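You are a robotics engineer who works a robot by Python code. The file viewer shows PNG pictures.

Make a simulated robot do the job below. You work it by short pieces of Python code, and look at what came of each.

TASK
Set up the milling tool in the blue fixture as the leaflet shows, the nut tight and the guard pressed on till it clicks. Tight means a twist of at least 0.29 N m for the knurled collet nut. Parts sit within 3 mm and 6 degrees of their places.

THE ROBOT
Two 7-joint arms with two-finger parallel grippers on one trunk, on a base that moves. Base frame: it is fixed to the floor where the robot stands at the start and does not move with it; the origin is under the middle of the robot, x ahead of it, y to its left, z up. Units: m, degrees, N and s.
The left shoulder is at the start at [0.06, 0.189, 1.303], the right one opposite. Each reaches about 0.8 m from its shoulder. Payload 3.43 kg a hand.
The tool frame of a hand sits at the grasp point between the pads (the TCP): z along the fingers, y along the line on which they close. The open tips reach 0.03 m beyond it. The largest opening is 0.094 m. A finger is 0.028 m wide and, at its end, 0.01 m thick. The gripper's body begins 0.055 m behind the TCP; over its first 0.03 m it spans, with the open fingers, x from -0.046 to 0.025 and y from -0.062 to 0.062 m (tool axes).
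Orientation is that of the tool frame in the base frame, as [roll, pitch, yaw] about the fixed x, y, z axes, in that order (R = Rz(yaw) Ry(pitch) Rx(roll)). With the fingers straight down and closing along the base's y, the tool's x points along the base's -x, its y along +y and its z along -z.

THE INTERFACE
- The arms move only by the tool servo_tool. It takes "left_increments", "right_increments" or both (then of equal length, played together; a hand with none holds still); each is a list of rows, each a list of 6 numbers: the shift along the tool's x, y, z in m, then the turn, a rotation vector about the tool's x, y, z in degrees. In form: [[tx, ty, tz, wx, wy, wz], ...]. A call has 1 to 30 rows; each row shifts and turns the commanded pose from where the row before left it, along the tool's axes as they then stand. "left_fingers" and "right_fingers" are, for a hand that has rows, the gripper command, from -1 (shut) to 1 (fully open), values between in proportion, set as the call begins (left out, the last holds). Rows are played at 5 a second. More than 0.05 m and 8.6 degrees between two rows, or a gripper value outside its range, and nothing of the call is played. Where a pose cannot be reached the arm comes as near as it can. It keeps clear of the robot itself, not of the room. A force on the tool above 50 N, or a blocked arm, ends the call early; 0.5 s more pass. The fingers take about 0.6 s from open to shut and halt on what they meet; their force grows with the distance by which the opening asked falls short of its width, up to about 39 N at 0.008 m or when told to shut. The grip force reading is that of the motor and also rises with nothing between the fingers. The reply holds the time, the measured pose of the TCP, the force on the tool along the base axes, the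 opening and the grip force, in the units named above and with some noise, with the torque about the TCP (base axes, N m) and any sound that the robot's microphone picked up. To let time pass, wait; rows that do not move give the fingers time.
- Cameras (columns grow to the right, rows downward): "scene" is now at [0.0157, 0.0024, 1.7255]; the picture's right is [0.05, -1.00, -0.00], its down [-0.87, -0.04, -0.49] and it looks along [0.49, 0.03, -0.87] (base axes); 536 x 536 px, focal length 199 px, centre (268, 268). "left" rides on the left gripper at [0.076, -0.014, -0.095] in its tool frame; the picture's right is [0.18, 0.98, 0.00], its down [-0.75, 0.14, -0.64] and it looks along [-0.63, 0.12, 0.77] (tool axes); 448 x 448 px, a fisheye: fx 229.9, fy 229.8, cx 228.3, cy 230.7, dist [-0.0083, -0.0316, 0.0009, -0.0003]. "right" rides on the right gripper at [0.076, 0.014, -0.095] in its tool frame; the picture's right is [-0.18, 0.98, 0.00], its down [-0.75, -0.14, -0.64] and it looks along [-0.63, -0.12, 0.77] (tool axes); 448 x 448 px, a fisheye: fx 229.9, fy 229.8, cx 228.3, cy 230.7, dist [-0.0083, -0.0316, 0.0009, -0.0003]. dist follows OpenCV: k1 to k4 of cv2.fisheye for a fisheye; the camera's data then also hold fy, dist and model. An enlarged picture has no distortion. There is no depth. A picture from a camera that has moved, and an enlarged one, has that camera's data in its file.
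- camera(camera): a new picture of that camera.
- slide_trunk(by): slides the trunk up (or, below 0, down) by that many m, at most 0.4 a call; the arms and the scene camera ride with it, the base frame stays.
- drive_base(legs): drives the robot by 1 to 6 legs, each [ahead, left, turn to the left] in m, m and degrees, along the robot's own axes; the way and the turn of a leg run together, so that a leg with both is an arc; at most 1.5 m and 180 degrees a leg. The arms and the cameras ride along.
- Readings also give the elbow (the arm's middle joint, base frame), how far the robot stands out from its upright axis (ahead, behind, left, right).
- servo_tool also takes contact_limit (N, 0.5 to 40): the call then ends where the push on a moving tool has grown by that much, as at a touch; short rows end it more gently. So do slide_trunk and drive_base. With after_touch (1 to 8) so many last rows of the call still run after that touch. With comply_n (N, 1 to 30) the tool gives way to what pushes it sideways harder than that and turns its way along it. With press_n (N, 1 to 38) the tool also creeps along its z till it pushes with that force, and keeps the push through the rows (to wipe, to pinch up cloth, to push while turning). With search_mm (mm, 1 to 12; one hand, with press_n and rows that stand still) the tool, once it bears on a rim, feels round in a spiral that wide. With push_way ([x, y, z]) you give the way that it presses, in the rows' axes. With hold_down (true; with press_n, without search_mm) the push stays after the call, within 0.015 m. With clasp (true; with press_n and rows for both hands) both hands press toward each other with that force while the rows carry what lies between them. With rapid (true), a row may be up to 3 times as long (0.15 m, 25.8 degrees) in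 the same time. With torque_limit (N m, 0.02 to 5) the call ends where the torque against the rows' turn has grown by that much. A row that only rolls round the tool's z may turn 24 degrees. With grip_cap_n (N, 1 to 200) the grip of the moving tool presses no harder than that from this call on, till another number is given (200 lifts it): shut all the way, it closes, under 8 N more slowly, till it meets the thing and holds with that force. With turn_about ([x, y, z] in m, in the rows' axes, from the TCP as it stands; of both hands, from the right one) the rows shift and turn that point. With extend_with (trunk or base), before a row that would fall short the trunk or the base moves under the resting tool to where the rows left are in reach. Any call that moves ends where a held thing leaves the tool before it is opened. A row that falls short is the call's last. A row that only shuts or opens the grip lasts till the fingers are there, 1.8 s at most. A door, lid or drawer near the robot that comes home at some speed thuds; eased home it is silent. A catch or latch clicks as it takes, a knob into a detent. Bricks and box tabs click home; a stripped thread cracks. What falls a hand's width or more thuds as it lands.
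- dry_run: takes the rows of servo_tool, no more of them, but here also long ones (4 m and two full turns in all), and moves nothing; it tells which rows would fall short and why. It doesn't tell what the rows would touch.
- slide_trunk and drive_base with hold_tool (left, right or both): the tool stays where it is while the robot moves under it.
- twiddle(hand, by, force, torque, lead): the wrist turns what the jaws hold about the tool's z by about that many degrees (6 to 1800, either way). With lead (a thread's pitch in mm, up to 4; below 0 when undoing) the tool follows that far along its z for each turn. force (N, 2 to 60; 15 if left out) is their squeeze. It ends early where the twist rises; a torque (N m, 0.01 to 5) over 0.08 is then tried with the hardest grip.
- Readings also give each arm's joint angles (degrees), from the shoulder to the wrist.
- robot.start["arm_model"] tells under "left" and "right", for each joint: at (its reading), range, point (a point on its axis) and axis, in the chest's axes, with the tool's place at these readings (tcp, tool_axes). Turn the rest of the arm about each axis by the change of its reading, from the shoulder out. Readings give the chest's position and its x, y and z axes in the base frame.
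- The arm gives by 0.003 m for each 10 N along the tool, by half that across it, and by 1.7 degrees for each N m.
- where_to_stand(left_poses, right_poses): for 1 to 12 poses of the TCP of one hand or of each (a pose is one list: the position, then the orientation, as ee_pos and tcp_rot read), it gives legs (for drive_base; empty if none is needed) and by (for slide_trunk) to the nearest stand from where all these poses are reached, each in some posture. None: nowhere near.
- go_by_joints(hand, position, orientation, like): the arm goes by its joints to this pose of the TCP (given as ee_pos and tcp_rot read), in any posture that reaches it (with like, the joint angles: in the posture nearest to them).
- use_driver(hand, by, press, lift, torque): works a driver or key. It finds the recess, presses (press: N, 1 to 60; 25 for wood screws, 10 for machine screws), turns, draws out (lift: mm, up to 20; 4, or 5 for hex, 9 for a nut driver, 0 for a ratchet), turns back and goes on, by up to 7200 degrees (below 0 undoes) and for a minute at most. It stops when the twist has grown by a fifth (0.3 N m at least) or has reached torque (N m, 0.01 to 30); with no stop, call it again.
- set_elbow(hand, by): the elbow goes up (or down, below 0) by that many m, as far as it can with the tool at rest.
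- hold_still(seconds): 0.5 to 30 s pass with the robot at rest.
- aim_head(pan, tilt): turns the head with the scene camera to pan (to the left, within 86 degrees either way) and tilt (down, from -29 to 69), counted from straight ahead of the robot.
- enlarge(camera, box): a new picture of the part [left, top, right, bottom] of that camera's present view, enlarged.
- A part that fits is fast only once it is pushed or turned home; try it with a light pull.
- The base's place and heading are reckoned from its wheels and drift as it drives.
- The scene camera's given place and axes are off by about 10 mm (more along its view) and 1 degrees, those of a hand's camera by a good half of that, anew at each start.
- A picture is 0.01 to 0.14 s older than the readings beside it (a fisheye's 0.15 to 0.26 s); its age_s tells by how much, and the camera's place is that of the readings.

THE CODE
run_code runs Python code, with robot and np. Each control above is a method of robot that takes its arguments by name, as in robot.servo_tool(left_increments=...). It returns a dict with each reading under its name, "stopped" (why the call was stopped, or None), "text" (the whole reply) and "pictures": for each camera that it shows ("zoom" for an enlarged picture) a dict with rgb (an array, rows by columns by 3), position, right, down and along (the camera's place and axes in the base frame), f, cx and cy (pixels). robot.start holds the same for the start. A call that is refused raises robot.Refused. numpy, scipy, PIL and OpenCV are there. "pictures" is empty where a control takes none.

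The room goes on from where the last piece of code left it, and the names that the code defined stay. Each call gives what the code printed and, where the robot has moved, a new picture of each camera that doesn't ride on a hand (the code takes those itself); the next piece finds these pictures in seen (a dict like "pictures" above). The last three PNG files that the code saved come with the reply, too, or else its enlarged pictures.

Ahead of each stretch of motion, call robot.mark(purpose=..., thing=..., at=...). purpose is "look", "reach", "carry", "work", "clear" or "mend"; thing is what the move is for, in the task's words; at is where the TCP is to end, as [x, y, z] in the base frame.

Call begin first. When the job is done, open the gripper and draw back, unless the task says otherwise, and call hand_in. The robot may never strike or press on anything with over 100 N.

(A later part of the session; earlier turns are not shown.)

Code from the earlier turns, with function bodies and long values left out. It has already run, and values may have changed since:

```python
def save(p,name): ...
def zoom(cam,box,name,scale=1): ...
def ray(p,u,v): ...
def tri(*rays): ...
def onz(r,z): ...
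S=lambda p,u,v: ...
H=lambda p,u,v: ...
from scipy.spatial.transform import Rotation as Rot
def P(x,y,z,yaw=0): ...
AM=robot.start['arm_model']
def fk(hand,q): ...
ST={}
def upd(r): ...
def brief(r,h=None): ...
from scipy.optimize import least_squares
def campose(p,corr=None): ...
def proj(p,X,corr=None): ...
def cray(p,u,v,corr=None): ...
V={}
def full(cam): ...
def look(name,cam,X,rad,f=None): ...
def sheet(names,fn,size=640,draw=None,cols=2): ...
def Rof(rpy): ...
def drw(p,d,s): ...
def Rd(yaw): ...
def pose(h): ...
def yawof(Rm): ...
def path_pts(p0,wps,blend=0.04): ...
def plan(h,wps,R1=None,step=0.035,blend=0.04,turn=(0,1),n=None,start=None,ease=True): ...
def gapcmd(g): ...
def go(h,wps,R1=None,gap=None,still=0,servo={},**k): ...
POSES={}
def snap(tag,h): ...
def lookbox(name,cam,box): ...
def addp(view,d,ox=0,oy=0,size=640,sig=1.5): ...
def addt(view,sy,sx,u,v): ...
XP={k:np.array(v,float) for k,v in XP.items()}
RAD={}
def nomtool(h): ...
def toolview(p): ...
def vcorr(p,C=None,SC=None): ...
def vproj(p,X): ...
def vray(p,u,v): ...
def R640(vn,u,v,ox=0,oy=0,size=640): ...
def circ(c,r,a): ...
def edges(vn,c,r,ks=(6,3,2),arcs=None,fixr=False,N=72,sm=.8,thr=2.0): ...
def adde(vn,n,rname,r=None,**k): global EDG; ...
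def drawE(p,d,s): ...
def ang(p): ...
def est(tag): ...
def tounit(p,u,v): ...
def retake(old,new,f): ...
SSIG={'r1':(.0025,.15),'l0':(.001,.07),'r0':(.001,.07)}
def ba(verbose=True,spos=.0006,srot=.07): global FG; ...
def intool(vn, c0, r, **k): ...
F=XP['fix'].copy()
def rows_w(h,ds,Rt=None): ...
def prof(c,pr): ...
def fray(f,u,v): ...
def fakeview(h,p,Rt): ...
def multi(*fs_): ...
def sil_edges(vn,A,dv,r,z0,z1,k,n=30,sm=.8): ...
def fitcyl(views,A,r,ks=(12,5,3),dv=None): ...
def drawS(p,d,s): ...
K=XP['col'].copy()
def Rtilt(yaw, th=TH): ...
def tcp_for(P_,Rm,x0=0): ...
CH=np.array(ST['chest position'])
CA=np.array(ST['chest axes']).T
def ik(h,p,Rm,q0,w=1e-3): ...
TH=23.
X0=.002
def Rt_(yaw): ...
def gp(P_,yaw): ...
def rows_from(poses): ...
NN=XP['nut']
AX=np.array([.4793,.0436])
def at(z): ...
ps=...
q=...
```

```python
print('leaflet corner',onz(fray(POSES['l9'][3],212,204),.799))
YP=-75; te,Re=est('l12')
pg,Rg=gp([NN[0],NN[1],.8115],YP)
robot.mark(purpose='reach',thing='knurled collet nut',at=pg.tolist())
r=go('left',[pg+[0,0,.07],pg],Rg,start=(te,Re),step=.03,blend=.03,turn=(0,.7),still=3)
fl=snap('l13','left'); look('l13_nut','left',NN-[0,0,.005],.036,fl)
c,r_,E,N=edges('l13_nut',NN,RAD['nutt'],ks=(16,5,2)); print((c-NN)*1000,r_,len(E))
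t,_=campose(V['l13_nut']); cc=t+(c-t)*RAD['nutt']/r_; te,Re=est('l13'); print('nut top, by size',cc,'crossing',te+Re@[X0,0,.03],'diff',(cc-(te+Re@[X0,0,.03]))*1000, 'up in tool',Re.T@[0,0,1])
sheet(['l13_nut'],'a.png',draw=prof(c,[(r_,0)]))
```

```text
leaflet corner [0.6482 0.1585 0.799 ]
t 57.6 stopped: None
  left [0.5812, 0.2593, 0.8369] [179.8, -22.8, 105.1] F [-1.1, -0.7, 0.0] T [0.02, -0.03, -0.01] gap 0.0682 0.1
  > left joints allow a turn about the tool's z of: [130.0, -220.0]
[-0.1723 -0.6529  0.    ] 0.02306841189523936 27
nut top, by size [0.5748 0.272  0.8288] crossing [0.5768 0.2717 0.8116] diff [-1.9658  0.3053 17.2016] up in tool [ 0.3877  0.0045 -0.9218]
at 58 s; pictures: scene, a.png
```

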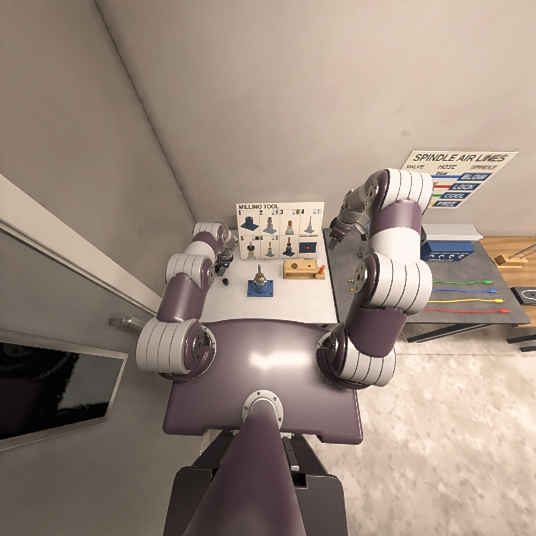

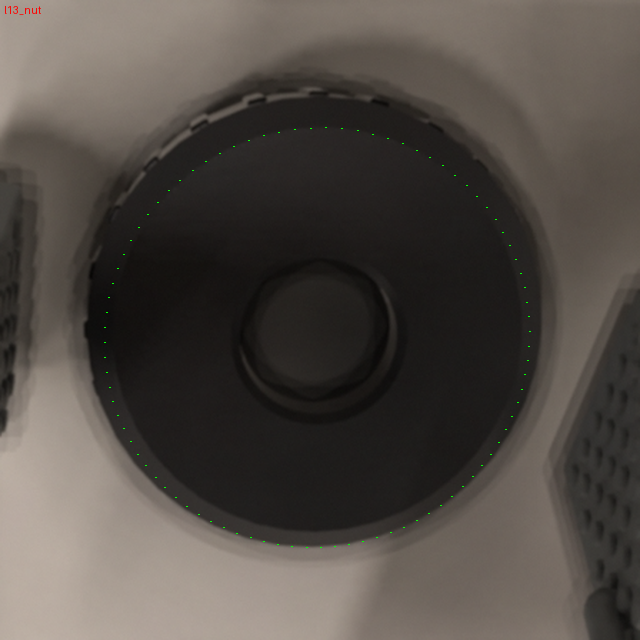

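```python
c0=onz(R640('l13_nut',321,340),NN[2]); print((c0-NN)*1000)
c,r_,E,N=edges('l13_nut',c0,RAD['nutt'],ks=(4,3,2),thr=.6,sm=1.2); print((c-NN)*1000,r_,len(E))
c2,r2,E2,N=edges('l13_nut',c-[0,0,.003],.025,ks=(4,3,2),arcs=[(160,380)]); print((c2-NN)*1000,r2,len(E2))
t,_=campose(V['l13_nut']); cc=t+(c-t)*RAD['nutt']/r_; dn=cc-(te+Re@[X0,0,.03]); print('nut top, by size',cc,'diff',dn*1000)
sheet(['l13_nut'],'a.png',draw=multi(prof(c,[(r_,0)]),prof(c2,[(r2,0)])))
```

```text
[-0.3801  0.2408  0.    ]
[-0.5439  0.2603  0.    ] 0.02215372368625622 65
[-0.5335  0.2803 -3.    ] 0.02516778679448594 39
nut top, by size [0.5754 0.2721 0.8236] diff [-1.3893  0.3684 11.9178]
at 58 s; pictures: a.png
```

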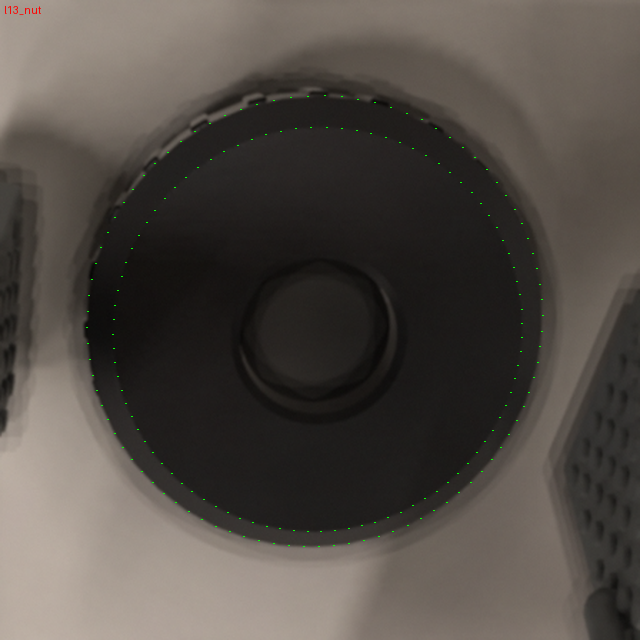

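```python
d=np.array([dn[0],dn[1],-.0033])
robot.mark(purpose='reach',thing='knurled collet nut',at=(te+d).tolist())
r=brief(robot.servo_tool(left_increments=rows_w('left',[d*.6,d*.4]),contact_limit=4),'left')
r=brief(robot.servo_tool(left_increments=[[0]*6]*4,left_fingers=-1,grip_cap_n=200),'left')
fl=snap('l14','left'); look('l14_nut','left',NN-[0,0,.005],.036,fl)
c,r_,E,N=edges('l14_nut',NN,RAD['nutt'],ks=(5,3,2),thr=.6,sm=1.2); print((c-NN)*1000,r_,len(E))
t,_=campose(V['l14_nut']); cc=t+(c-t)*RAD['nutt']/r_; te,Re=est('l14'); NT=Re.T@(cc-te); NU=Re.T@[0,0,1]; print('nut top in tool',NT*1000,NU,(cc-(te+Re@[X0,0,.03]))*1000)
print('palm clearance',((NT[0]+(NT[2]+.055)*NU[0]/-NU[2])-.025)*-NU[2]-.006)
sheet(['l14_nut'],'a.png',draw=prof(c,[(r_,0)]))
```

```text
t 58.4 stopped: None
  left [0.578, 0.2592, 0.8344] [179.8, -22.8, 105.1] F [-0.1, -0.2, 0.3] T [-0.01, 0.02, -0.02] gap 0.0682 0.0
  > left joints allow a turn about the tool's z of: [130.0, -220.0]
t 59.6 stopped: None
  left [0.5784, 0.2592, 0.8344] [-179.9, -22.8, 104.9] F [-0.4, -0.4, -0.1] T [-0.04, 0.03, 0.0] gap 0.049 39.2
  > left joints allow a turn about the tool's z of: [130.0, -220.0]
[-1.3214 -0.5166  0.    ] 0.02206410777092092 65
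nut top in tool [ 7.4609 -0.0546 17.0263] [ 0.3886 -0.0012 -0.9214] [-0.0343 -0.0199 14.0762]
palm clearance 0.005831587385274749
at 60 s; pictures: scene, a.png
```

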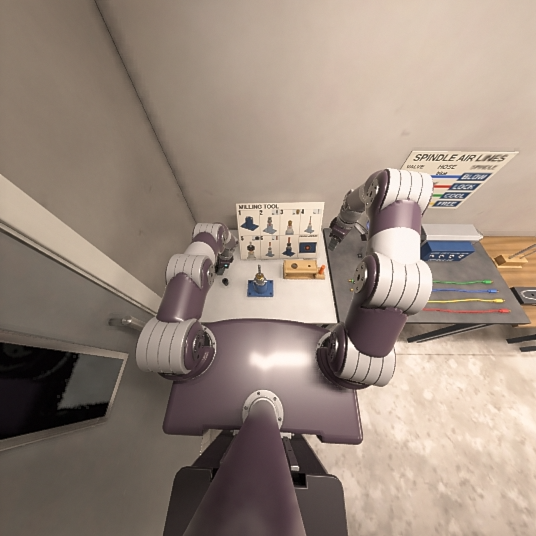

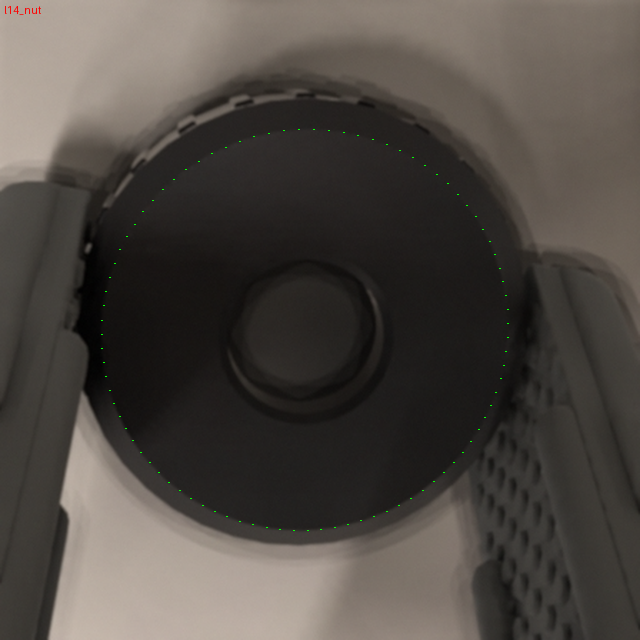

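```python
CT=XP['ctop'].copy(); YL=-78
off=gp([0,0,0],YL)[0]; Rl=Rt_(YL)
wps=[te+[0,0,.16],np.array([.525,.16,1.075])+off,np.array([CT[0],CT[1],1.075])+off,np.array([CT[0],CT[1],1.055])+off]
rows=plan('left',wps,Rl,start=(te,Re),step=.03,blend=[.1,.05,.018])+[[0]*6]*3
print(len(rows),robot.dry_run(left_increments=rows)['text'])
pp=path_pts(te,wps,[.1,.05,.018])-off
print([(round(float(np.hypot(*(p_-CT)[:2])),3),round(float(p_[2]),3)) for p_ in pp[::6]])
```

```text
21 every row is in reach
[(0.248, 0.809), (0.245, 0.909), (0.235, 0.951), (0.217, 0.987), (0.192, 1.017), (0.15, 1.052), (0.13, 1.064), (0.108, 1.071), (0.084, 1.075), (0.014, 1.075), (0.007, 1.072), (0.003, 1.068), (0.0, 1.061)]
at 60 s; pictures: scene
```

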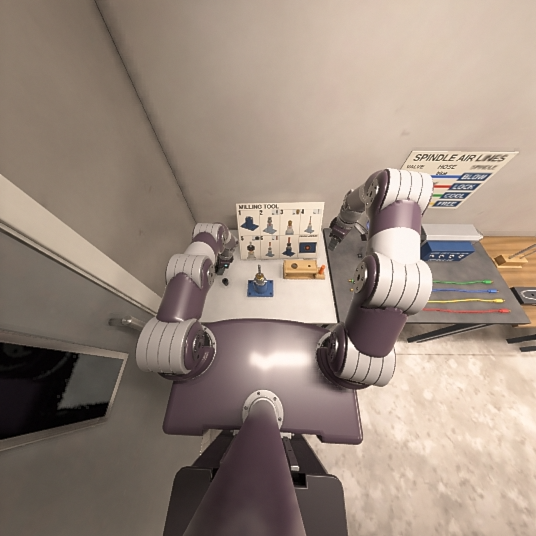

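```python
robot.mark(purpose='carry',thing='knurled collet nut',at=wps[-1].tolist())
r=brief(robot.servo_tool(left_increments=rows),'left')
fl=snap('l15','left'); fr=snap('r14','right'); fs=full('scene')
look('l15_nut','left',[CT[0],CT[1],1.06],.036,fl); look('l15_fix','left',[F[0],F[1],.82],.11,fl); look('r14_nut','right',[CT[0],CT[1],1.045],.04,fr); look('r14_col','right',[CT[0],CT[1],.955],.035,fr);  look('s8_nut','scene',[CT[0],CT[1],1.0],.08,fs)
sheet(['l15_nut','l15_fix','r14_nut','s8_nut'],'a.png')
```

```text
t 64.7 stopped: None
  left [0.4789, 0.0316, 1.0791] [179.6, -23.2, 102.2] F [0.8, 0.4, -2.2] T [-0.06, -0.04, 0.01] gap 0.049 38.8
  > left joints allow a turn about the tool's z of: [140.0, -200.0]
at 65 s; pictures: scene, a.png
```

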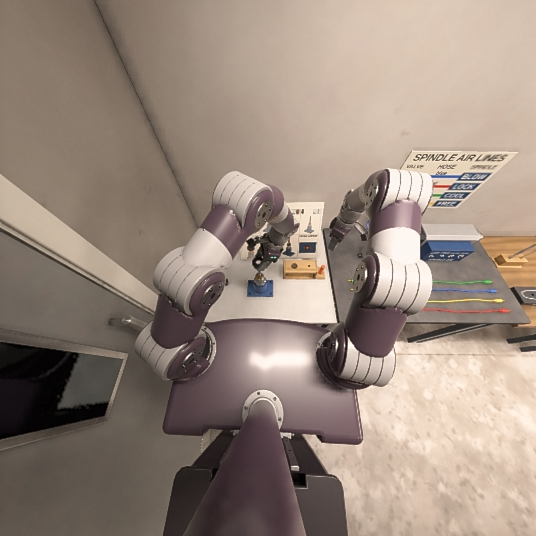

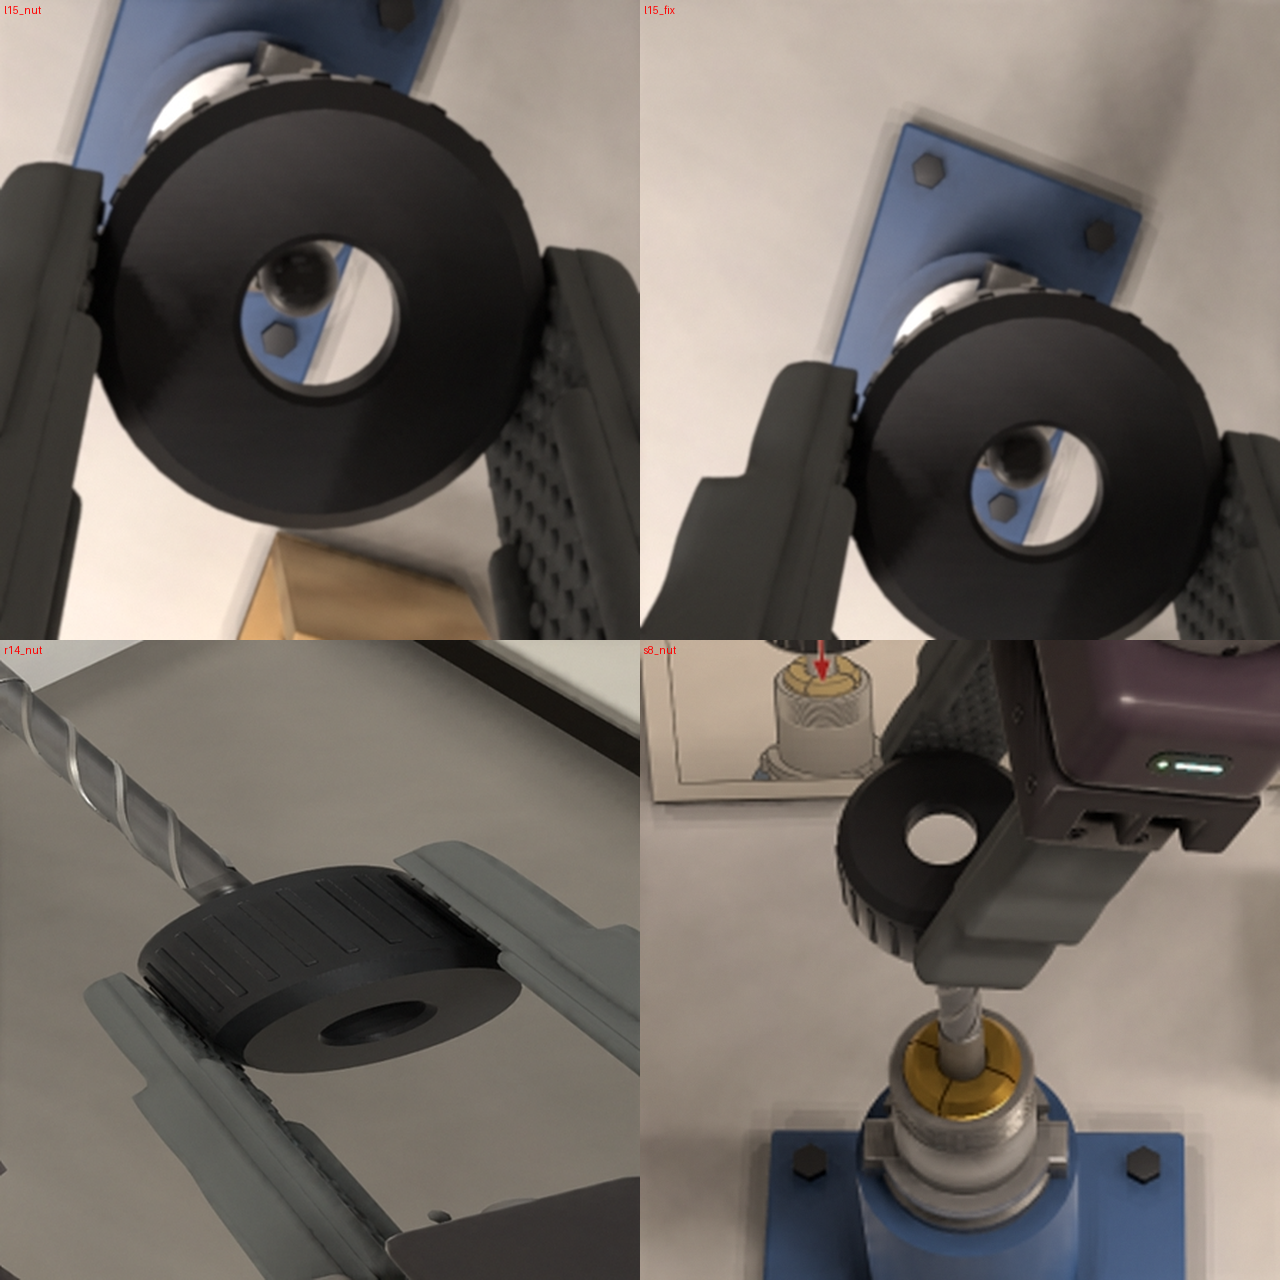

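```python
addp('l15_fix',dict(bNL=(928,171),bFL=(1100,237)),ox=640,sig=2); addp('l15_nut',dict(bFR=(279,341),ctop=(299,279)),sig=2.5)
addp('s8_nut',dict(bFL=(810,1161),bFR=(1143,1162)),ox=640,oy=640)
adde('r14_col','col','brasso',ks=(8,3,2),arcs=[(160,380)]); adde('s8_nut','col','brasso',ks=(3,2,2),arcs=[(60,300)])
ba(verbose=False)
te,Re=est('l15'); XP['nh']=te+Re@NT
adde('l15_nut','nh','nutt',ks=(5,3,2),thr=.6,sm=1.2); adde('r14_nut','nh','nutt',ks=(10,4,2),thr=.8); 
addp('s8_nut',dict(nh=(941,833)),ox=640,oy=640,sig=3)
ba(verbose=['col','seat','ctop','nh'])
te,Re=est('l15'); print('tool',te,POSES['l15'][0],'nut in tool',Re.T@(XP['nh']-te)*1000,'axis',Re@NU)
print('nut - ctop',(XP['nh']-XP['ctop'])*1000)
sheet(['l15_nut','r14_nut'],'a.png',draw=multi(drawE,prof(XP['nh'],[(.025,-.003),(.025,-.0225)]),prof(XP['ctop'],[(.005,-.001)])))
```

```text
r14_col brasso d [ 0.3 -3.2] r 13.47 36 / 44
s8_nut brasso d [-0.5 -0.1] r 13.41 40 / 48
l15_nut nutt d [ 0.2 -0.4] r 22.12 68 / 72
r14_nut nutt d [0.1 3.9] r 22.65 65 / 72
cost 170.1 n 3016 worst [('r1_fix', 'nut', 2.7), ('r0_fix', 'fixi', 2.6), ('r0_fix', 'kL', 2.3), ('r1_fix', 'fixo', 1.9), ('r0_fix', 'fixo', 1.9)]
  seat [0.4796 0.0439 0.9421] [0.3 0.3 1.1]
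  col [0.479  0.0434 0.9489] [0.3 0.3 1.1]
  ctop [0.479  0.0434 1.0377] [0.4 0.4 1.1]
  nh [0.4784 0.0442 1.0684] [0.4 0.4 1.1]
 rad {'fixo': 31.9, 'fixi': 17.42, 'holdi': 16.16, 'brassi': 7.24, 'nutt': 22.09, 'brasso': 13.49, 'chole': 6.85} fg [0.0138 0.0294 0.0009]
  left [-2.3 -5.8 -3.8] [-0.18 -0.05  0.06] sd [0.2 0.6 1. ] [0.08 0.07 0.06]
  right [-2.9 -1.9  0.1] [ 0.4  -0.76 -0.07] sd [0.2 0.6 0.9] [0.07 0.06 0.05]
  scene [  8.1   3.4 -11.4] [-0.38  0.57  0.1 ] sd [1.5 1.6 1.6] [0.1  0.1  0.08]
 stops {'l0': [-0.5, -0.8, 2.2], 'l10': [-0.3, -0.4, -0.4], 'l12': [0.4, 0.1, -0.5], 'l15': [0.3, 1.1, -0.3], 'l2': [0.5, -0.2, 0.2], 'l4': [0.0, 0.1, 0.3], 'l7': [0.6, 0.7, 0.5], 'l9': [-0.1, -1.1, 0.4], 'r0': [-0.1, 0.5, 2.1], 'r1': [-0.1, -1.9, 0.6], 'r11': [0.8, -0.4, -0.1], 'r13': [0.2, -0.7, -0.5], 'r14': [1.4, 1.2, -0.1], 'r3': [-0.6, -0.2, -1.2], 'r5': [-0.2, 0.2, -0.9], 'r8': [0.0, 0.1, 0.2], 'r9': [-0.9, -0.4, -0.1], 's0': [0.1, 0.1, -0.0], 's4': [-0.0, -0.1, -0.1], 's5': [0.0, 0.2, 0.1], 's6': [0.0, 0.1, -0.0], 's7': [-0.1, -0.1, 0.0], 's8': [0.0, -0.2, -0.0]}
tool [0.4811 0.0312 1.0809] [0.4789 0.0316 1.0791] nut in tool [ 7.2707  0.0728 16.746 ] axis [-0.0058 -0.0075  1.    ]
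nut - ctop [-0.5852  0.8562 30.6209]
at 65 s; pictures: a.png
```

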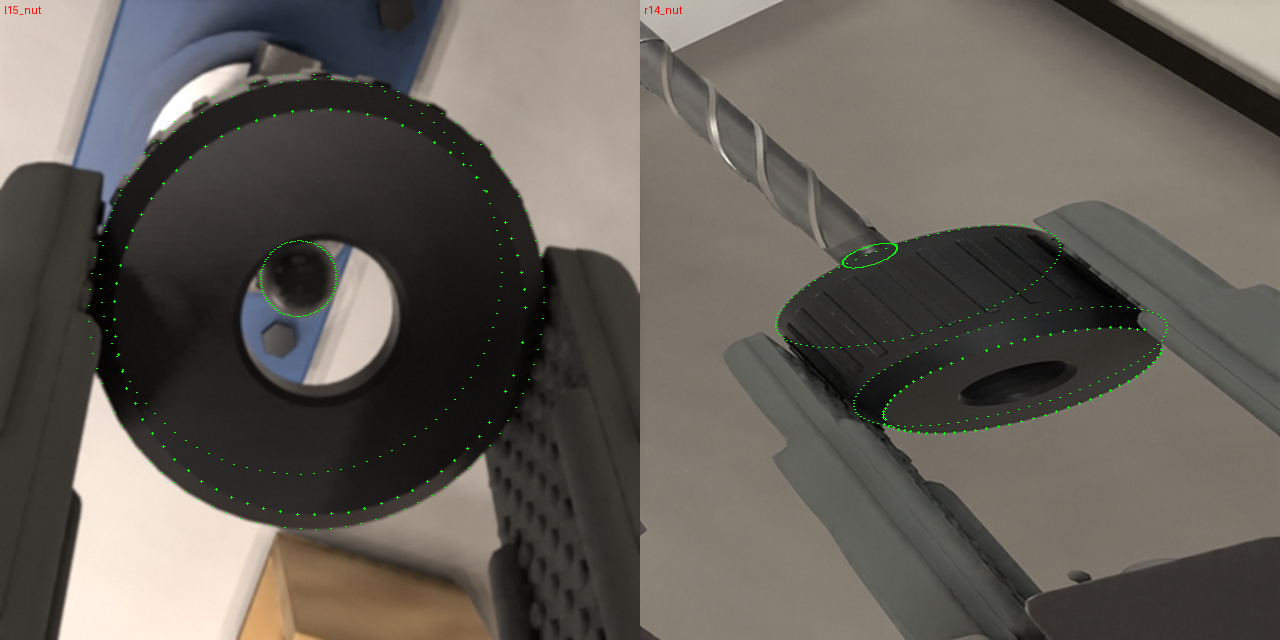

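```python
AX=np.array([.4793,.0437])
def nutpose(z,yaw,ax=None):
    ax=AX if ax is None else ax
    Rm=Rt_(yaw); u=Rm@NU; Rm=Rot.from_rotvec(np.cross(u,[0,0,1])).as_matrix()@Rm
    return np.array([ax[0],ax[1],z])-Rm@NT,Rm
NT=(NT+Re.T@(XP['nh']-te))/2
zs=[1.064,1.058,1.05,1.04,1.03,1.02,1.01,1.0,.99,.982,.976,.972,.970]
ps=[(te,Re)]+[nutpose(z,YL) for z in zs]
robot.mark(purpose='carry',thing='knurled collet nut',at=ps[-1][0].tolist())
r=brief(robot.servo_tool(left_increments=rows_from(ps)+[[0]*6]*2,contact_limit=5),'left')
print('aim',ps[-1][0],Rot.from_matrix(ps[-1][1]).as_euler('xyz',degrees=True))
fl=snap('l16','left'); fr=snap('r15','right'); fs=full('scene')
look('l16_nut','left',[CT[0],CT[1],.965],.04,fl); look('r15_nut','right',[CT[0],CT[1],.95],.04,fr); look('r15_all','right',[CT[0],CT[1],1.01],.06,fr);  look('s9_nut','scene',[CT[0],CT[1],.94],.07,fs)
look('l16_fix','left',[F[0],F[1],.82],.11,fl)
sheet(['l16_nut','r15_nut','r15_all','s9_nut'],'a.png'); sheet(['l16_fix'],'b.png')
```

```text
t 69.3 stopped: None
  left [0.4818, 0.0299, 0.9801] [-179.8, -22.8, 102.0] F [0.1, -0.3, -1.8] T [0.01, 0.03, 0.01] gap 0.049 39.0
  > left joints allow a turn about the tool's z of: [140.0, -200.0]
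aim [0.4821 0.0306 0.9827] [-179.9278  -22.8696  101.9719]
at 69 s; pictures: scene, a.png, b.png
```

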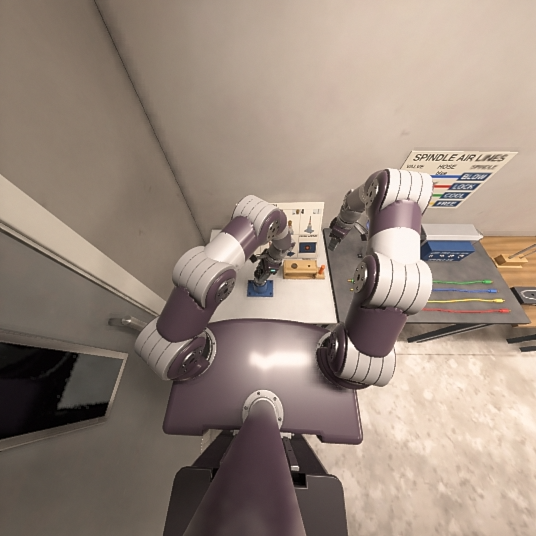

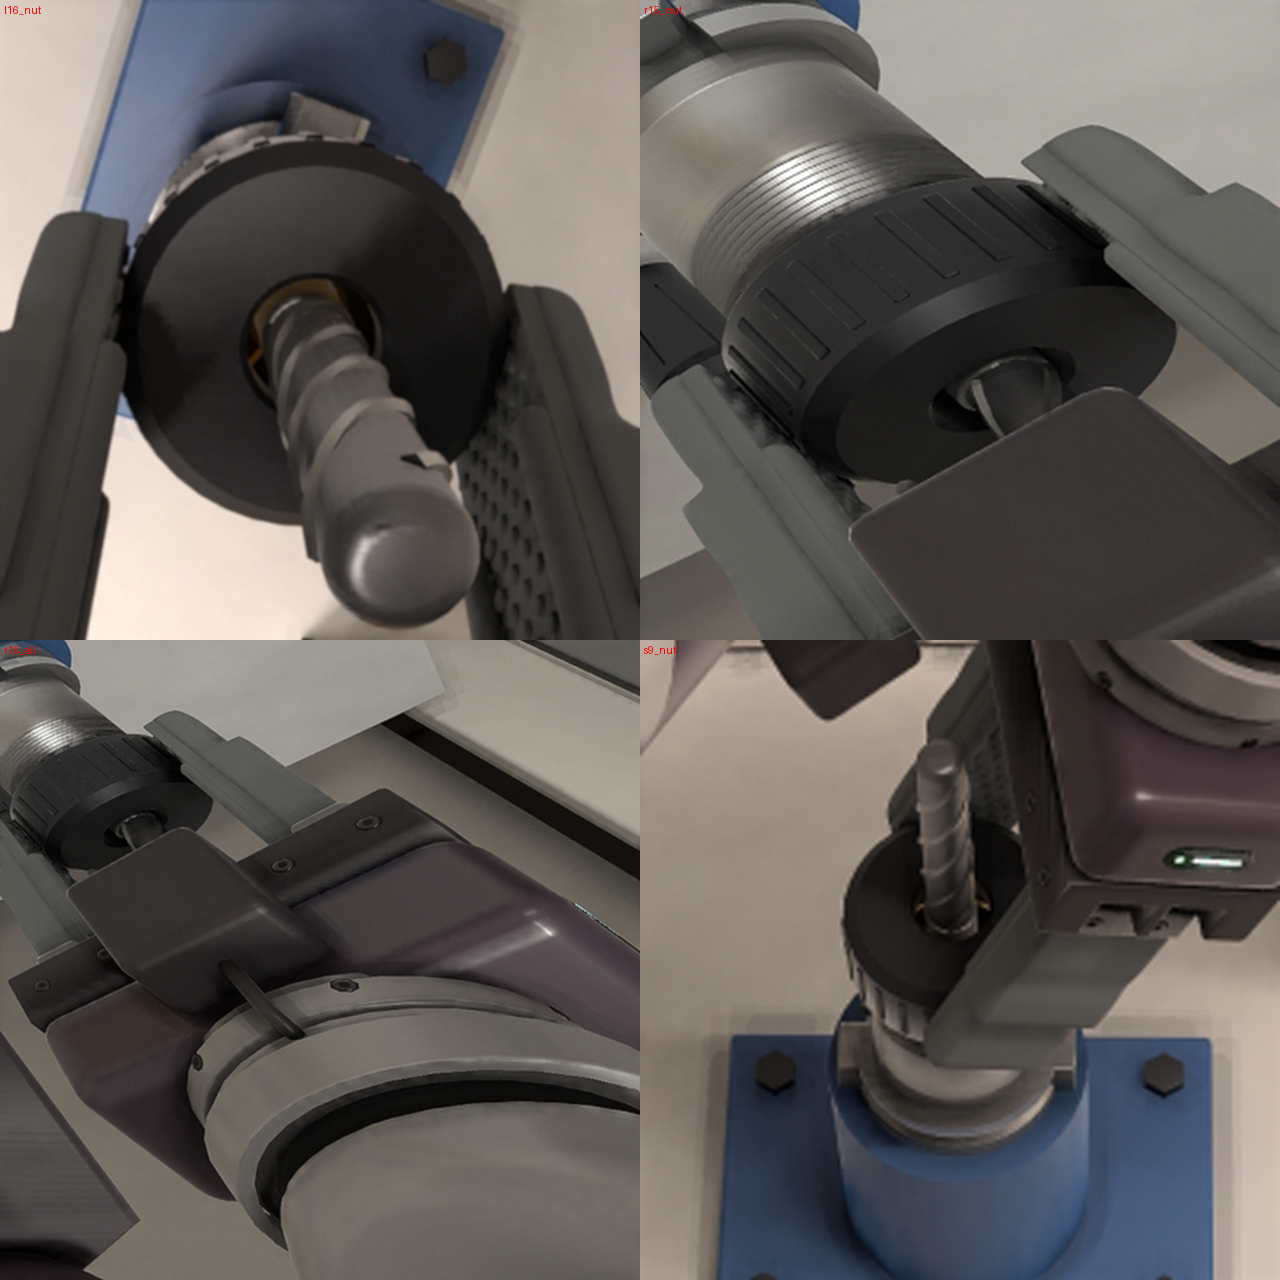

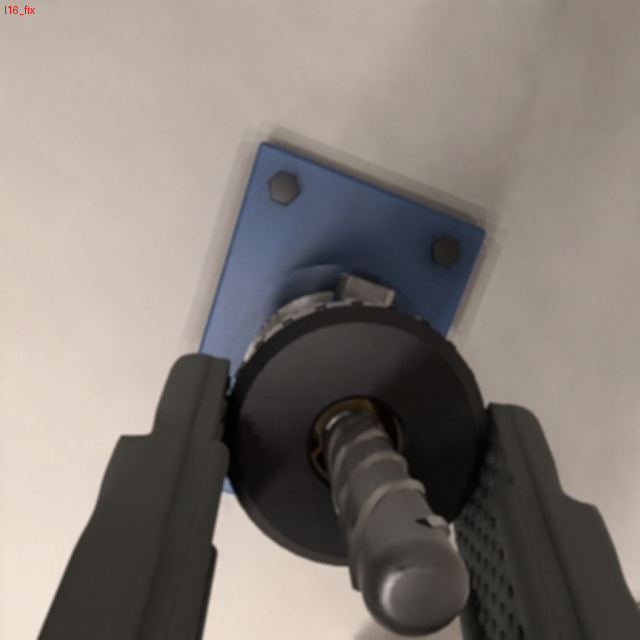

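```python
addp('l16_fix',dict(bNL=(284,188),bFL=(446,251)),sig=1.5); addp('l16_nut',dict(bFL=(446,62)),sig=2); addp('l16_nut',dict(ctop=(403,553)),sig=8)
addp('s9_nut',dict(bFL=(775,1070),bFR=(1164,1072),ctop=(937,759)),ox=640,oy=640,sig=2)
ba(verbose=False)
te,Re=est('l16'); XP['nh2']=te+Re@NT
adde('l16_nut','nh2','nutt',ks=(5,3,2),thr=.6,sm=1.2,arcs=[(-30,240)])
ba(verbose=['nh2','ctop','seat'])
te,Re=est('l16'); print('tool',te,POSES['l16'][0],'nut in tool',Re.T@(XP['nh2']-te)*1000,'axis',Re@NU,'nut-seat',(XP['nh2']-XP['seat'])*1000)
sheet(['l16_nut','r15_nut','s9_nut'],'a.png',draw=multi(prof(XP['nh2'],[(.0221,0),(.025,-.003),(.025,-.0225)]),prof(XP['seat'],[(.02,-.002),(.02,-.014),(.02,-.038)]),prof(XP['ctop'],[(.005,-.002)])))
```

```text
l16_nut nutt d [ 0.1 -0.2] r 22.13 42 / 54
cost 174.2 n 3084 worst [('r1_fix', 'nut', 2.7), ('r0_fix', 'fixi', 2.6), ('r0_fix', 'kL', 2.3), ('r1_fix', 'fixo', 1.9), ('r0_fix', 'fixo', 1.9)]
  seat [0.4795 0.0439 0.9421] [0.3 0.3 1. ]
  ctop [0.4787 0.0435 1.0376] [0.4 0.4 1.1]
  nh2 [0.4792 0.0423 0.9693] [0.4 0.4 1.2]
 rad {'fixo': 31.9, 'fixi': 17.42, 'holdi': 16.16, 'brassi': 7.25, 'nutt': 22.1, 'brasso': 13.49, 'chole': 6.85} fg [0.0138 0.0294 0.001 ]
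  left [-2.3 -5.9 -3.9] [-0.17 -0.07  0.06] sd [0.2 0.6 0.9] [0.08 0.07 0.06]
  right [-2.9 -2.  -0.1] [ 0.4  -0.76 -0.07] sd [0.2 0.6 0.9] [0.07 0.06 0.05]
  scene [  8.1   3.6 -11.6] [-0.37  0.57  0.11] sd [1.5 1.5 1.6] [0.1  0.09 0.08]
 stops {'l0': [-0.5, -0.8, 2.2], 'l10': [-0.3, -0.4, -0.4], 'l12': [0.3, 0.1, -0.5], 'l15': [0.2, 1.0, -0.3], 'l16': [0.6, 0.2, -0.2], 'l2': [0.5, -0.3, 0.2], 'l4': [0.0, 0.1, 0.3], 'l7': [0.6, 0.7, 0.5], 'l9': [-0.1, -1.1, 0.4], 'r0': [-0.2, 0.4, 2.1], 'r1': [-0.2, -1.9, 0.5], 'r11': [0.9, -0.4, -0.1], 'r13': [0.2, -0.7, -0.6], 'r14': [1.4, 1.1, -0.1], 'r3': [-0.6, -0.2, -1.2], 'r5': [-0.1, 0.2, -0.8], 'r8': [0.1, 0.1, 0.2], 'r9': [-0.9, -0.4, -0.1], 's0': [0.1, 0.1, -0.0], 's4': [-0.0, -0.1, -0.1], 's5': [0.0, 0.2, 0.1], 's6': [0.0, 0.1, -0.0], 's7': [-0.1, -0.1, 0.0], 's8': [-0.0, -0.2, -0.0], 's9': [0.1, 0.0, 0.0]}
tool [0.482  0.0294 0.9818] [0.4818 0.0299 0.9801] nut in tool [ 7.3444  0.0365 16.6171] axis [0.0017 0.0011 1.    ] nut-seat [-0.2592 -1.5484 27.2474]
at 69 s; pictures: a.png
```

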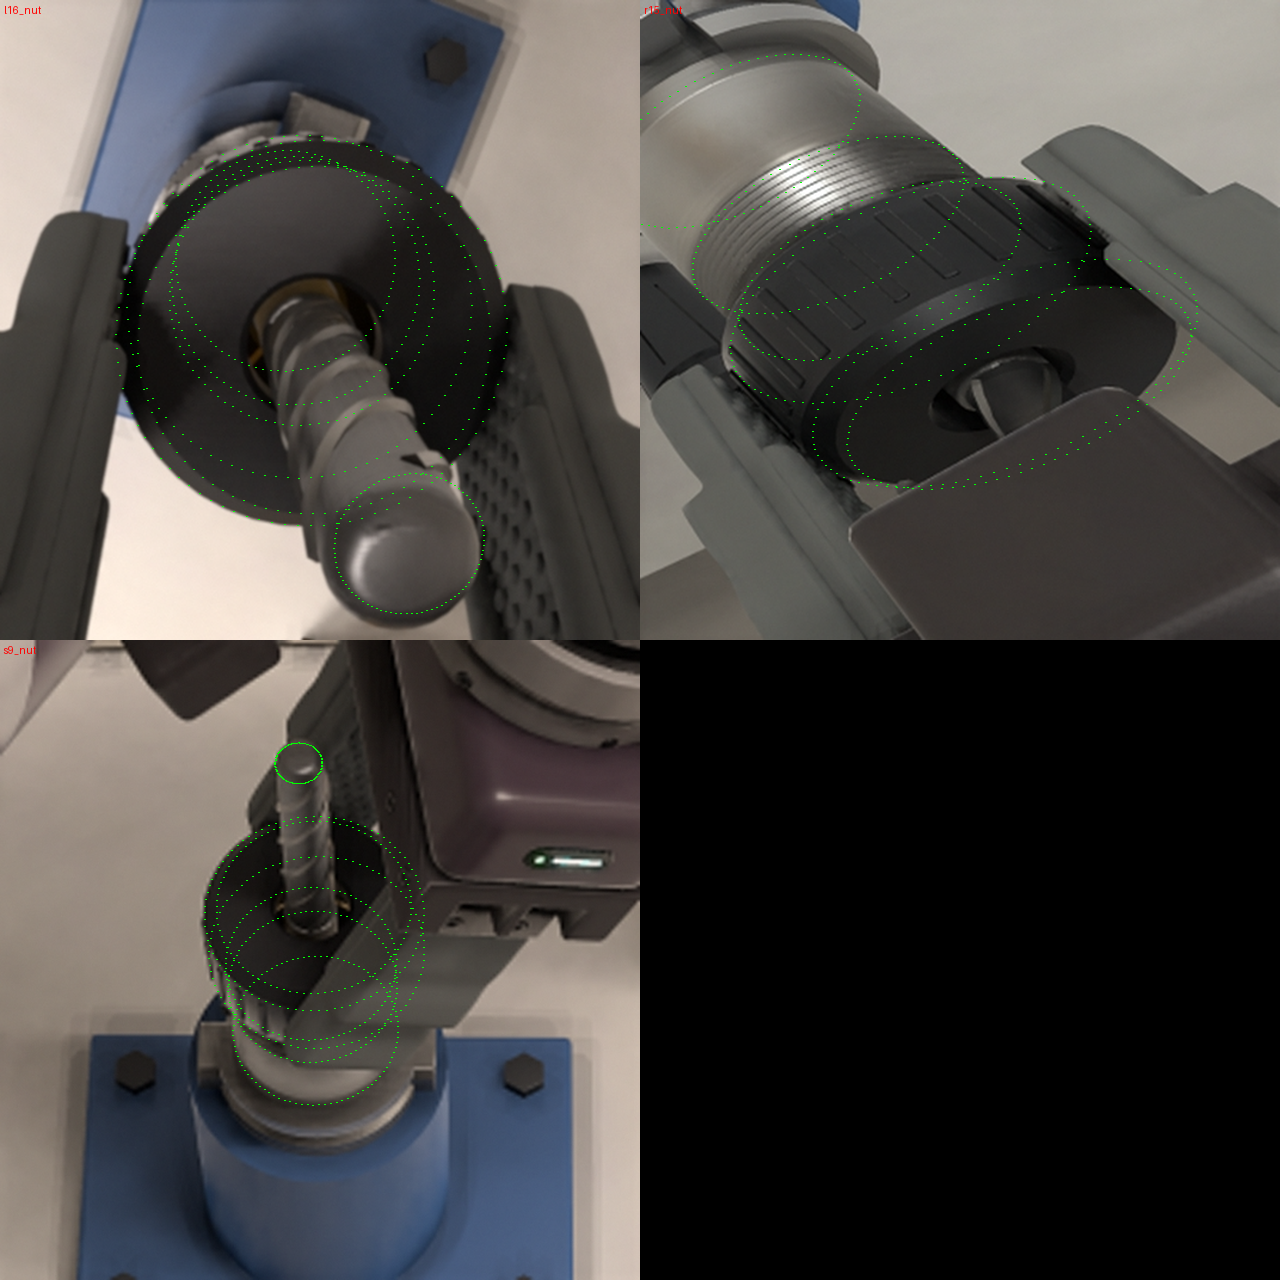

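```python
ds=[[.0001,.0013,-.001]]+[[0,0,-.0015]]*11
robot.mark(purpose='carry',thing='knurled collet nut',at=(te+[0,.0013,-.008]).tolist())
r=brief(robot.servo_tool(left_increments=rows_w('left',ds),contact_limit=6),'left')
fl=snap('l17','left'); fr=snap('r16','right'); fs=full('scene')
look('l17_nut','left',[CT[0],CT[1],.96],.04,fl); look('r16_nut','right',[CT[0],CT[1],.945],.04,fr); look('s10_nut','scene',[CT[0],CT[1],.94],.07,fs)
te,Re=est('l17'); nh=te+Re@NT; print('nut top',nh, 'by reading',pose('left')[0]+Re@NT)
sheet(['l17_nut','r16_nut','s10_nut'],'a.png')
```

```text
t 71.1 stopped: stopped in row 6 (left hand): the force on the tool changed by as much as was asked; the commanded pose now lies on the row's line, as far along as the tool got
  left [0.4828, 0.0324, 0.9781] [-179.8, -22.8, 102.0] F [1.1, -0.3, -0.8] T [-0.06, -0.02, 0.04] gap 0.049 38.8
  > left joints allow a turn about the tool's z of: [140.0, -200.0]
  > stopped in row 6 (left hand): the force on the tool changed by as much as was asked; the commanded pose now lies on the row's line, as far along as the tool got
nut top [0.479  0.0439 0.9648] by reading [0.48   0.0454 0.9654]
at 71 s; pictures: scene, a.png
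```

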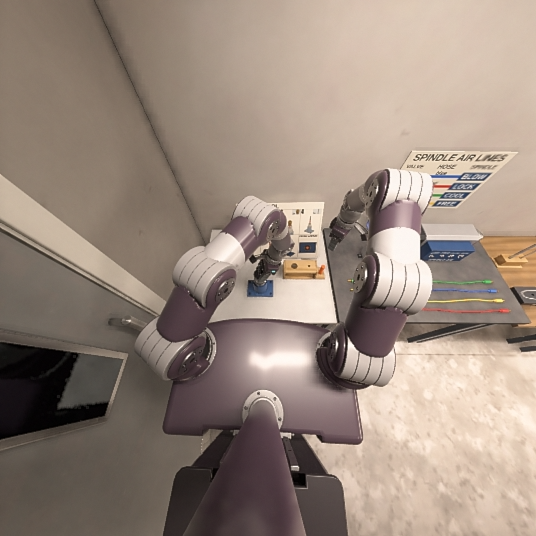

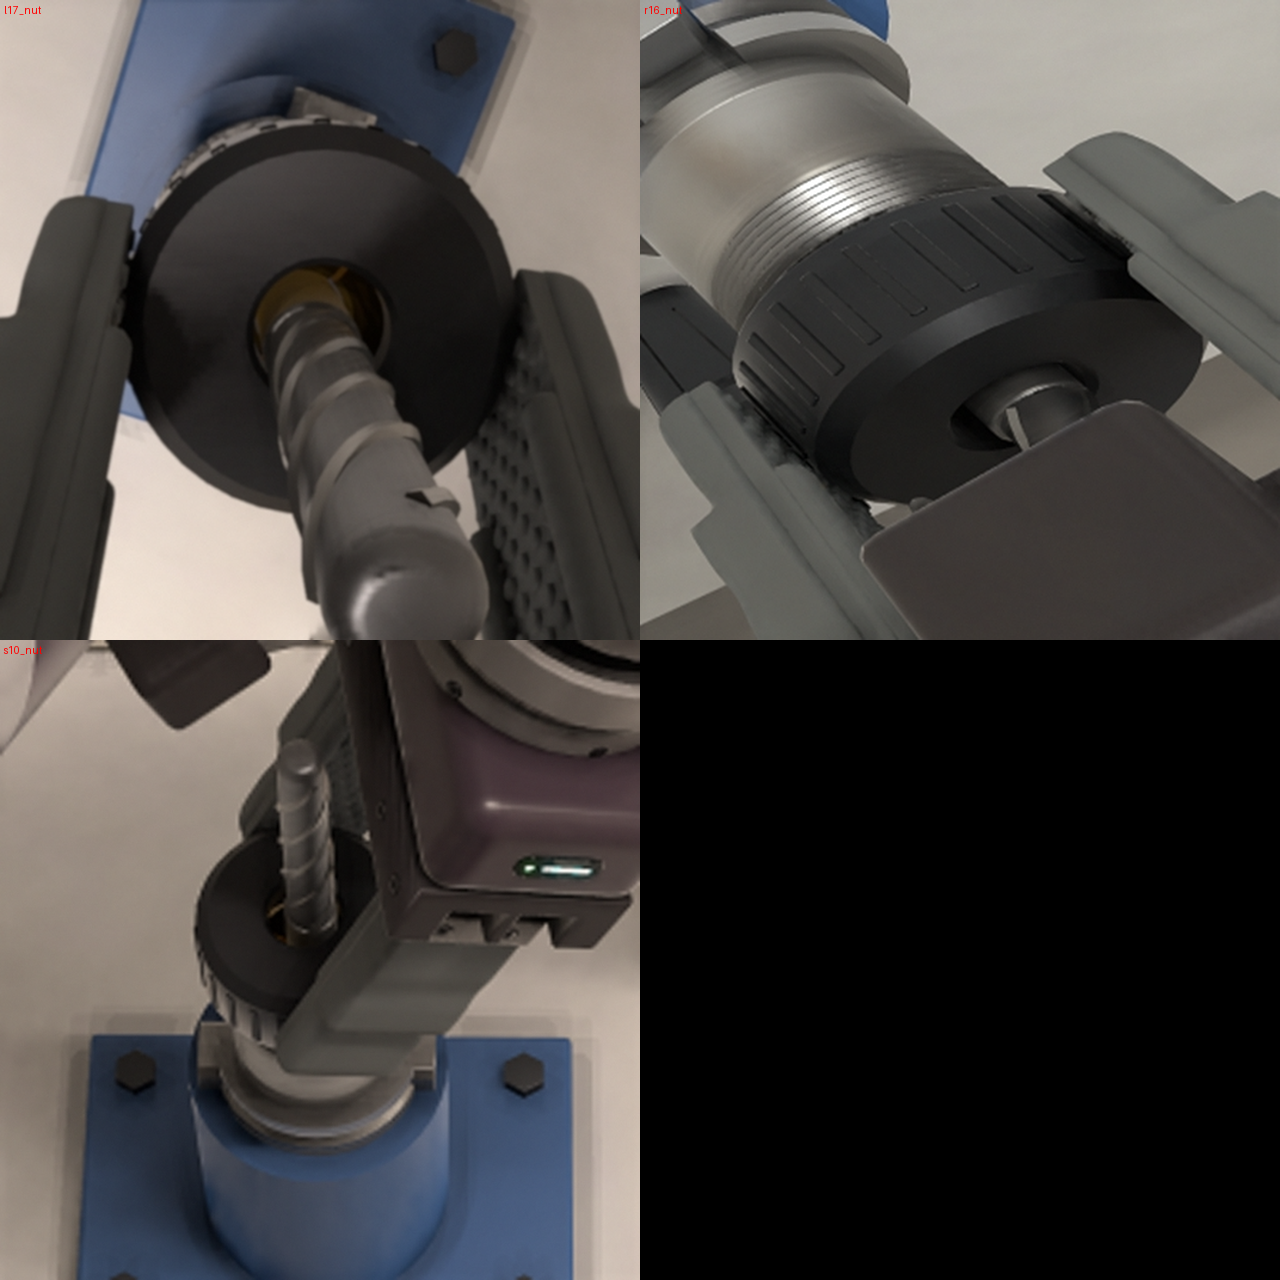

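```python
lookbox('s10_z','scene',(lambda c:[c[0]-7,c[1]-7,c[0]+8,c[1]+8])(proj(fs,[CT[0],CT[1],.96])[0]))
look('l17_z','left',[CT[0],CT[1],.965],.014,fl); look('r16_z','right',[CT[0],CT[1],.964],.014,fr)
addp('s10_nut',dict(bFL=(135,1070),bFR=(524,1072),ctop=(297,759)),oy=640,sig=2)
look('l17_fix','left',[F[0],F[1],.82],.11,fl)
for vn,z in(('s9_nut',.9693),('s10_nut',.965)):
    c,r_,E,N=edges(vn,[AX[0],AX[1],z-.003],.025,ks=(6,3,2),arcs=[(20,110)],fixr=True); print(vn,'nut outer',(c[:2]-AX)*1000,len(E))
    c,r_,E,N=edges(vn,[AX[0],AX[1],z],.0221,ks=(6,3,2),arcs=[(40,200)],fixr=True,thr=.6); print(vn,'nut top',(c[:2]-AX)*1000,len(E))
sheet(['s10_z','l17_z','r16_z','l17_fix'],'a.png',draw=multi(prof([AX[0],AX[1],.965],[(.0092,0),(.006,-.001)])))
```

```text
s9_nut nut outer [ 0.0149 -1.2153] 13
s9_nut nut top [0.5625 0.6611] 14
s10_nut nut outer [0.3647 1.0513] 14
s10_nut nut top [0.5507 0.8721] 29
at 71 s; pictures: a.png
```

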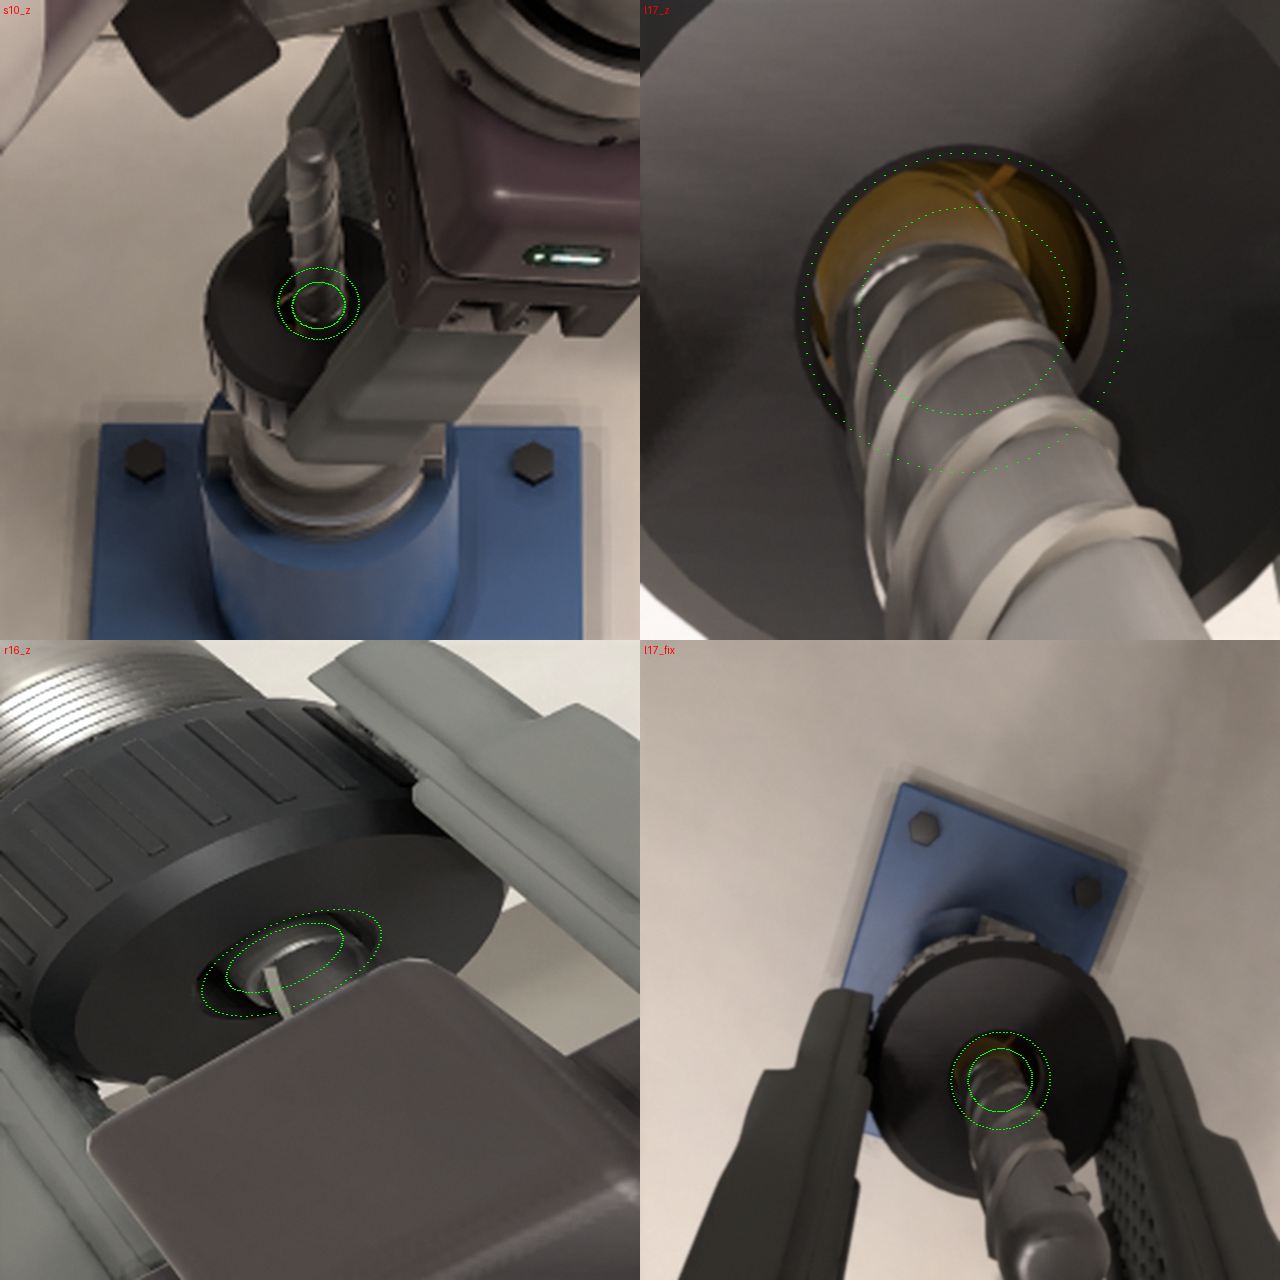

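```python
addp('l17_fix',dict(bNL=(924,829),bFL=(1087,892)),ox=640,oy=640,sig=1.5); addp('l17_nut',dict(bFL=(456,53)),sig=2)
XP['nh3']=nh.copy()
adde('l17_nut','nh3','nutt',ks=(5,3,2),thr=.6,sm=1.2,arcs=[(-30,240)]); adde('s10_nut','nh3','nutt',ks=(4,3,2),thr=.6,arcs=[(40,200)])
ba(verbose=['nh3','ctop','seat','fix'])
te,Re=est('l17'); print('tool',te,POSES['l17'][0],'nut in tool',Re.T@(XP['nh3']-te)*1000,'axis',Re@NU,'nut-seat',(XP['nh3']-XP['seat'])*1000)
# right camera: nut against the neck in one picture
vn='r16_nut'
c1,r1,E1,_=edges(vn,XP['seat']-[0,0,.0385],.02,ks=(10,4,2),arcs=[(200,340)],fixr=True); print('neck foot',(c1-XP['seat'])*1000,len(E1))
c2,r2,E2,_=edges(vn,XP['nh3'],.0221,ks=(12,4,2),arcs=[(150,380)],fixr=True,thr=.6); print('nut top',(c2-XP['seat'])*1000,len(E2))
sheet([vn],'a.png',size=896,draw=multi(prof(c1,[(.02,0)]),prof(c2,[(.0221,0),(.025,-.0225)])))
```

```text
l17_nut nutt d [ 0.  -0.1] r 22.11 49 / 54
s10_nut nutt d [0.9 0.9] r 21.91 28 / 32
cost 178.3 n 3185 worst [('r1_fix', 'nut', 2.7), ('r0_fix', 'fixi', 2.6), ('r0_fix', 'kL', 2.3), ('r1_fix', 'fixo', 1.9), ('r0_fix', 'fixo', 1.9)]
  fix [0.4789 0.0436 0.8859] [0.3 0.2 1. ]
  seat [0.4794 0.0438 0.9419] [0.3 0.3 0.9]
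  ctop [0.4786 0.0435 1.0374] [0.4 0.4 1. ]
  nh3 [0.4793 0.0445 0.9652] [0.4 0.3 1.1]
 rad {'fixo': 31.91, 'fixi': 17.43, 'holdi': 16.16, 'brassi': 7.25, 'nutt': 22.09, 'brasso': 13.5, 'chole': 6.85} fg [0.0138 0.0297 0.001 ]
  left [-2.2 -6.  -3.9] [-0.16 -0.08  0.06] sd [0.2 0.6 0.9] [0.08 0.07 0.06]
  right [-2.9 -2.1  0. ] [ 0.4  -0.76 -0.08] sd [0.2 0.5 0.9] [0.07 0.06 0.05]
  scene [  8.1   3.9 -11.6] [-0.37  0.57  0.11] sd [1.4 1.5 1.5] [0.09 0.09 0.08]
 stops {'l0': [-0.5, -0.7, 2.2], 'l10': [-0.4, -0.4, -0.4], 'l12': [0.3, 0.1, -0.4], 'l15': [0.1, 1.0, -0.2], 'l16': [0.5, 0.2, -0.1], 'l17': [0.5, -0.2, -0.4], 'l2': [0.5, -0.3, 0.2], 'l4': [0.0, 0.0, 0.4], 'l7': [0.5, 0.7, 0.6], 'l9': [-0.1, -1.1, 0.5], 'r0': [-0.3, 0.5, 2.1], 'r1': [-0.2, -1.9, 0.5], 'r11': [0.9, -0.4, -0.1], 'r13': [0.2, -0.8, -0.6], 'r14': [1.4, 1.2, -0.1], 'r3': [-0.7, -0.2, -1.2], 'r5': [-0.1, 0.2, -0.8], 'r8': [0.0, 0.1, 0.2], 'r9': [-0.9, -0.4, -0.1], 's0': [0.1, 0.1, -0.0], 's10': [0.0, 0.1, -0.0], 's4': [-0.0, -0.1, -0.1], 's5': [-0.0, 0.1, 0.1], 's6': [0.0, 0.1, -0.0], 's7': [-0.1, -0.1, 0.0], 's8': [-0.0, -0.2, -0.0], 's9': [0.1, 0.0, 0.0]}
tool [0.4821 0.0314 0.9778] [0.4828 0.0324 0.9781] nut in tool [ 7.3969 -0.001  16.8772] axis [0.0023 0.002  1.    ] nut-seat [-0.1196  0.6567 23.2499]
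neck foot [ -0.8746   3.6371 -38.5   ] 20
nut top [ 0.6338 -0.6012 23.2499] 41
at 71 s; pictures: a.png
```

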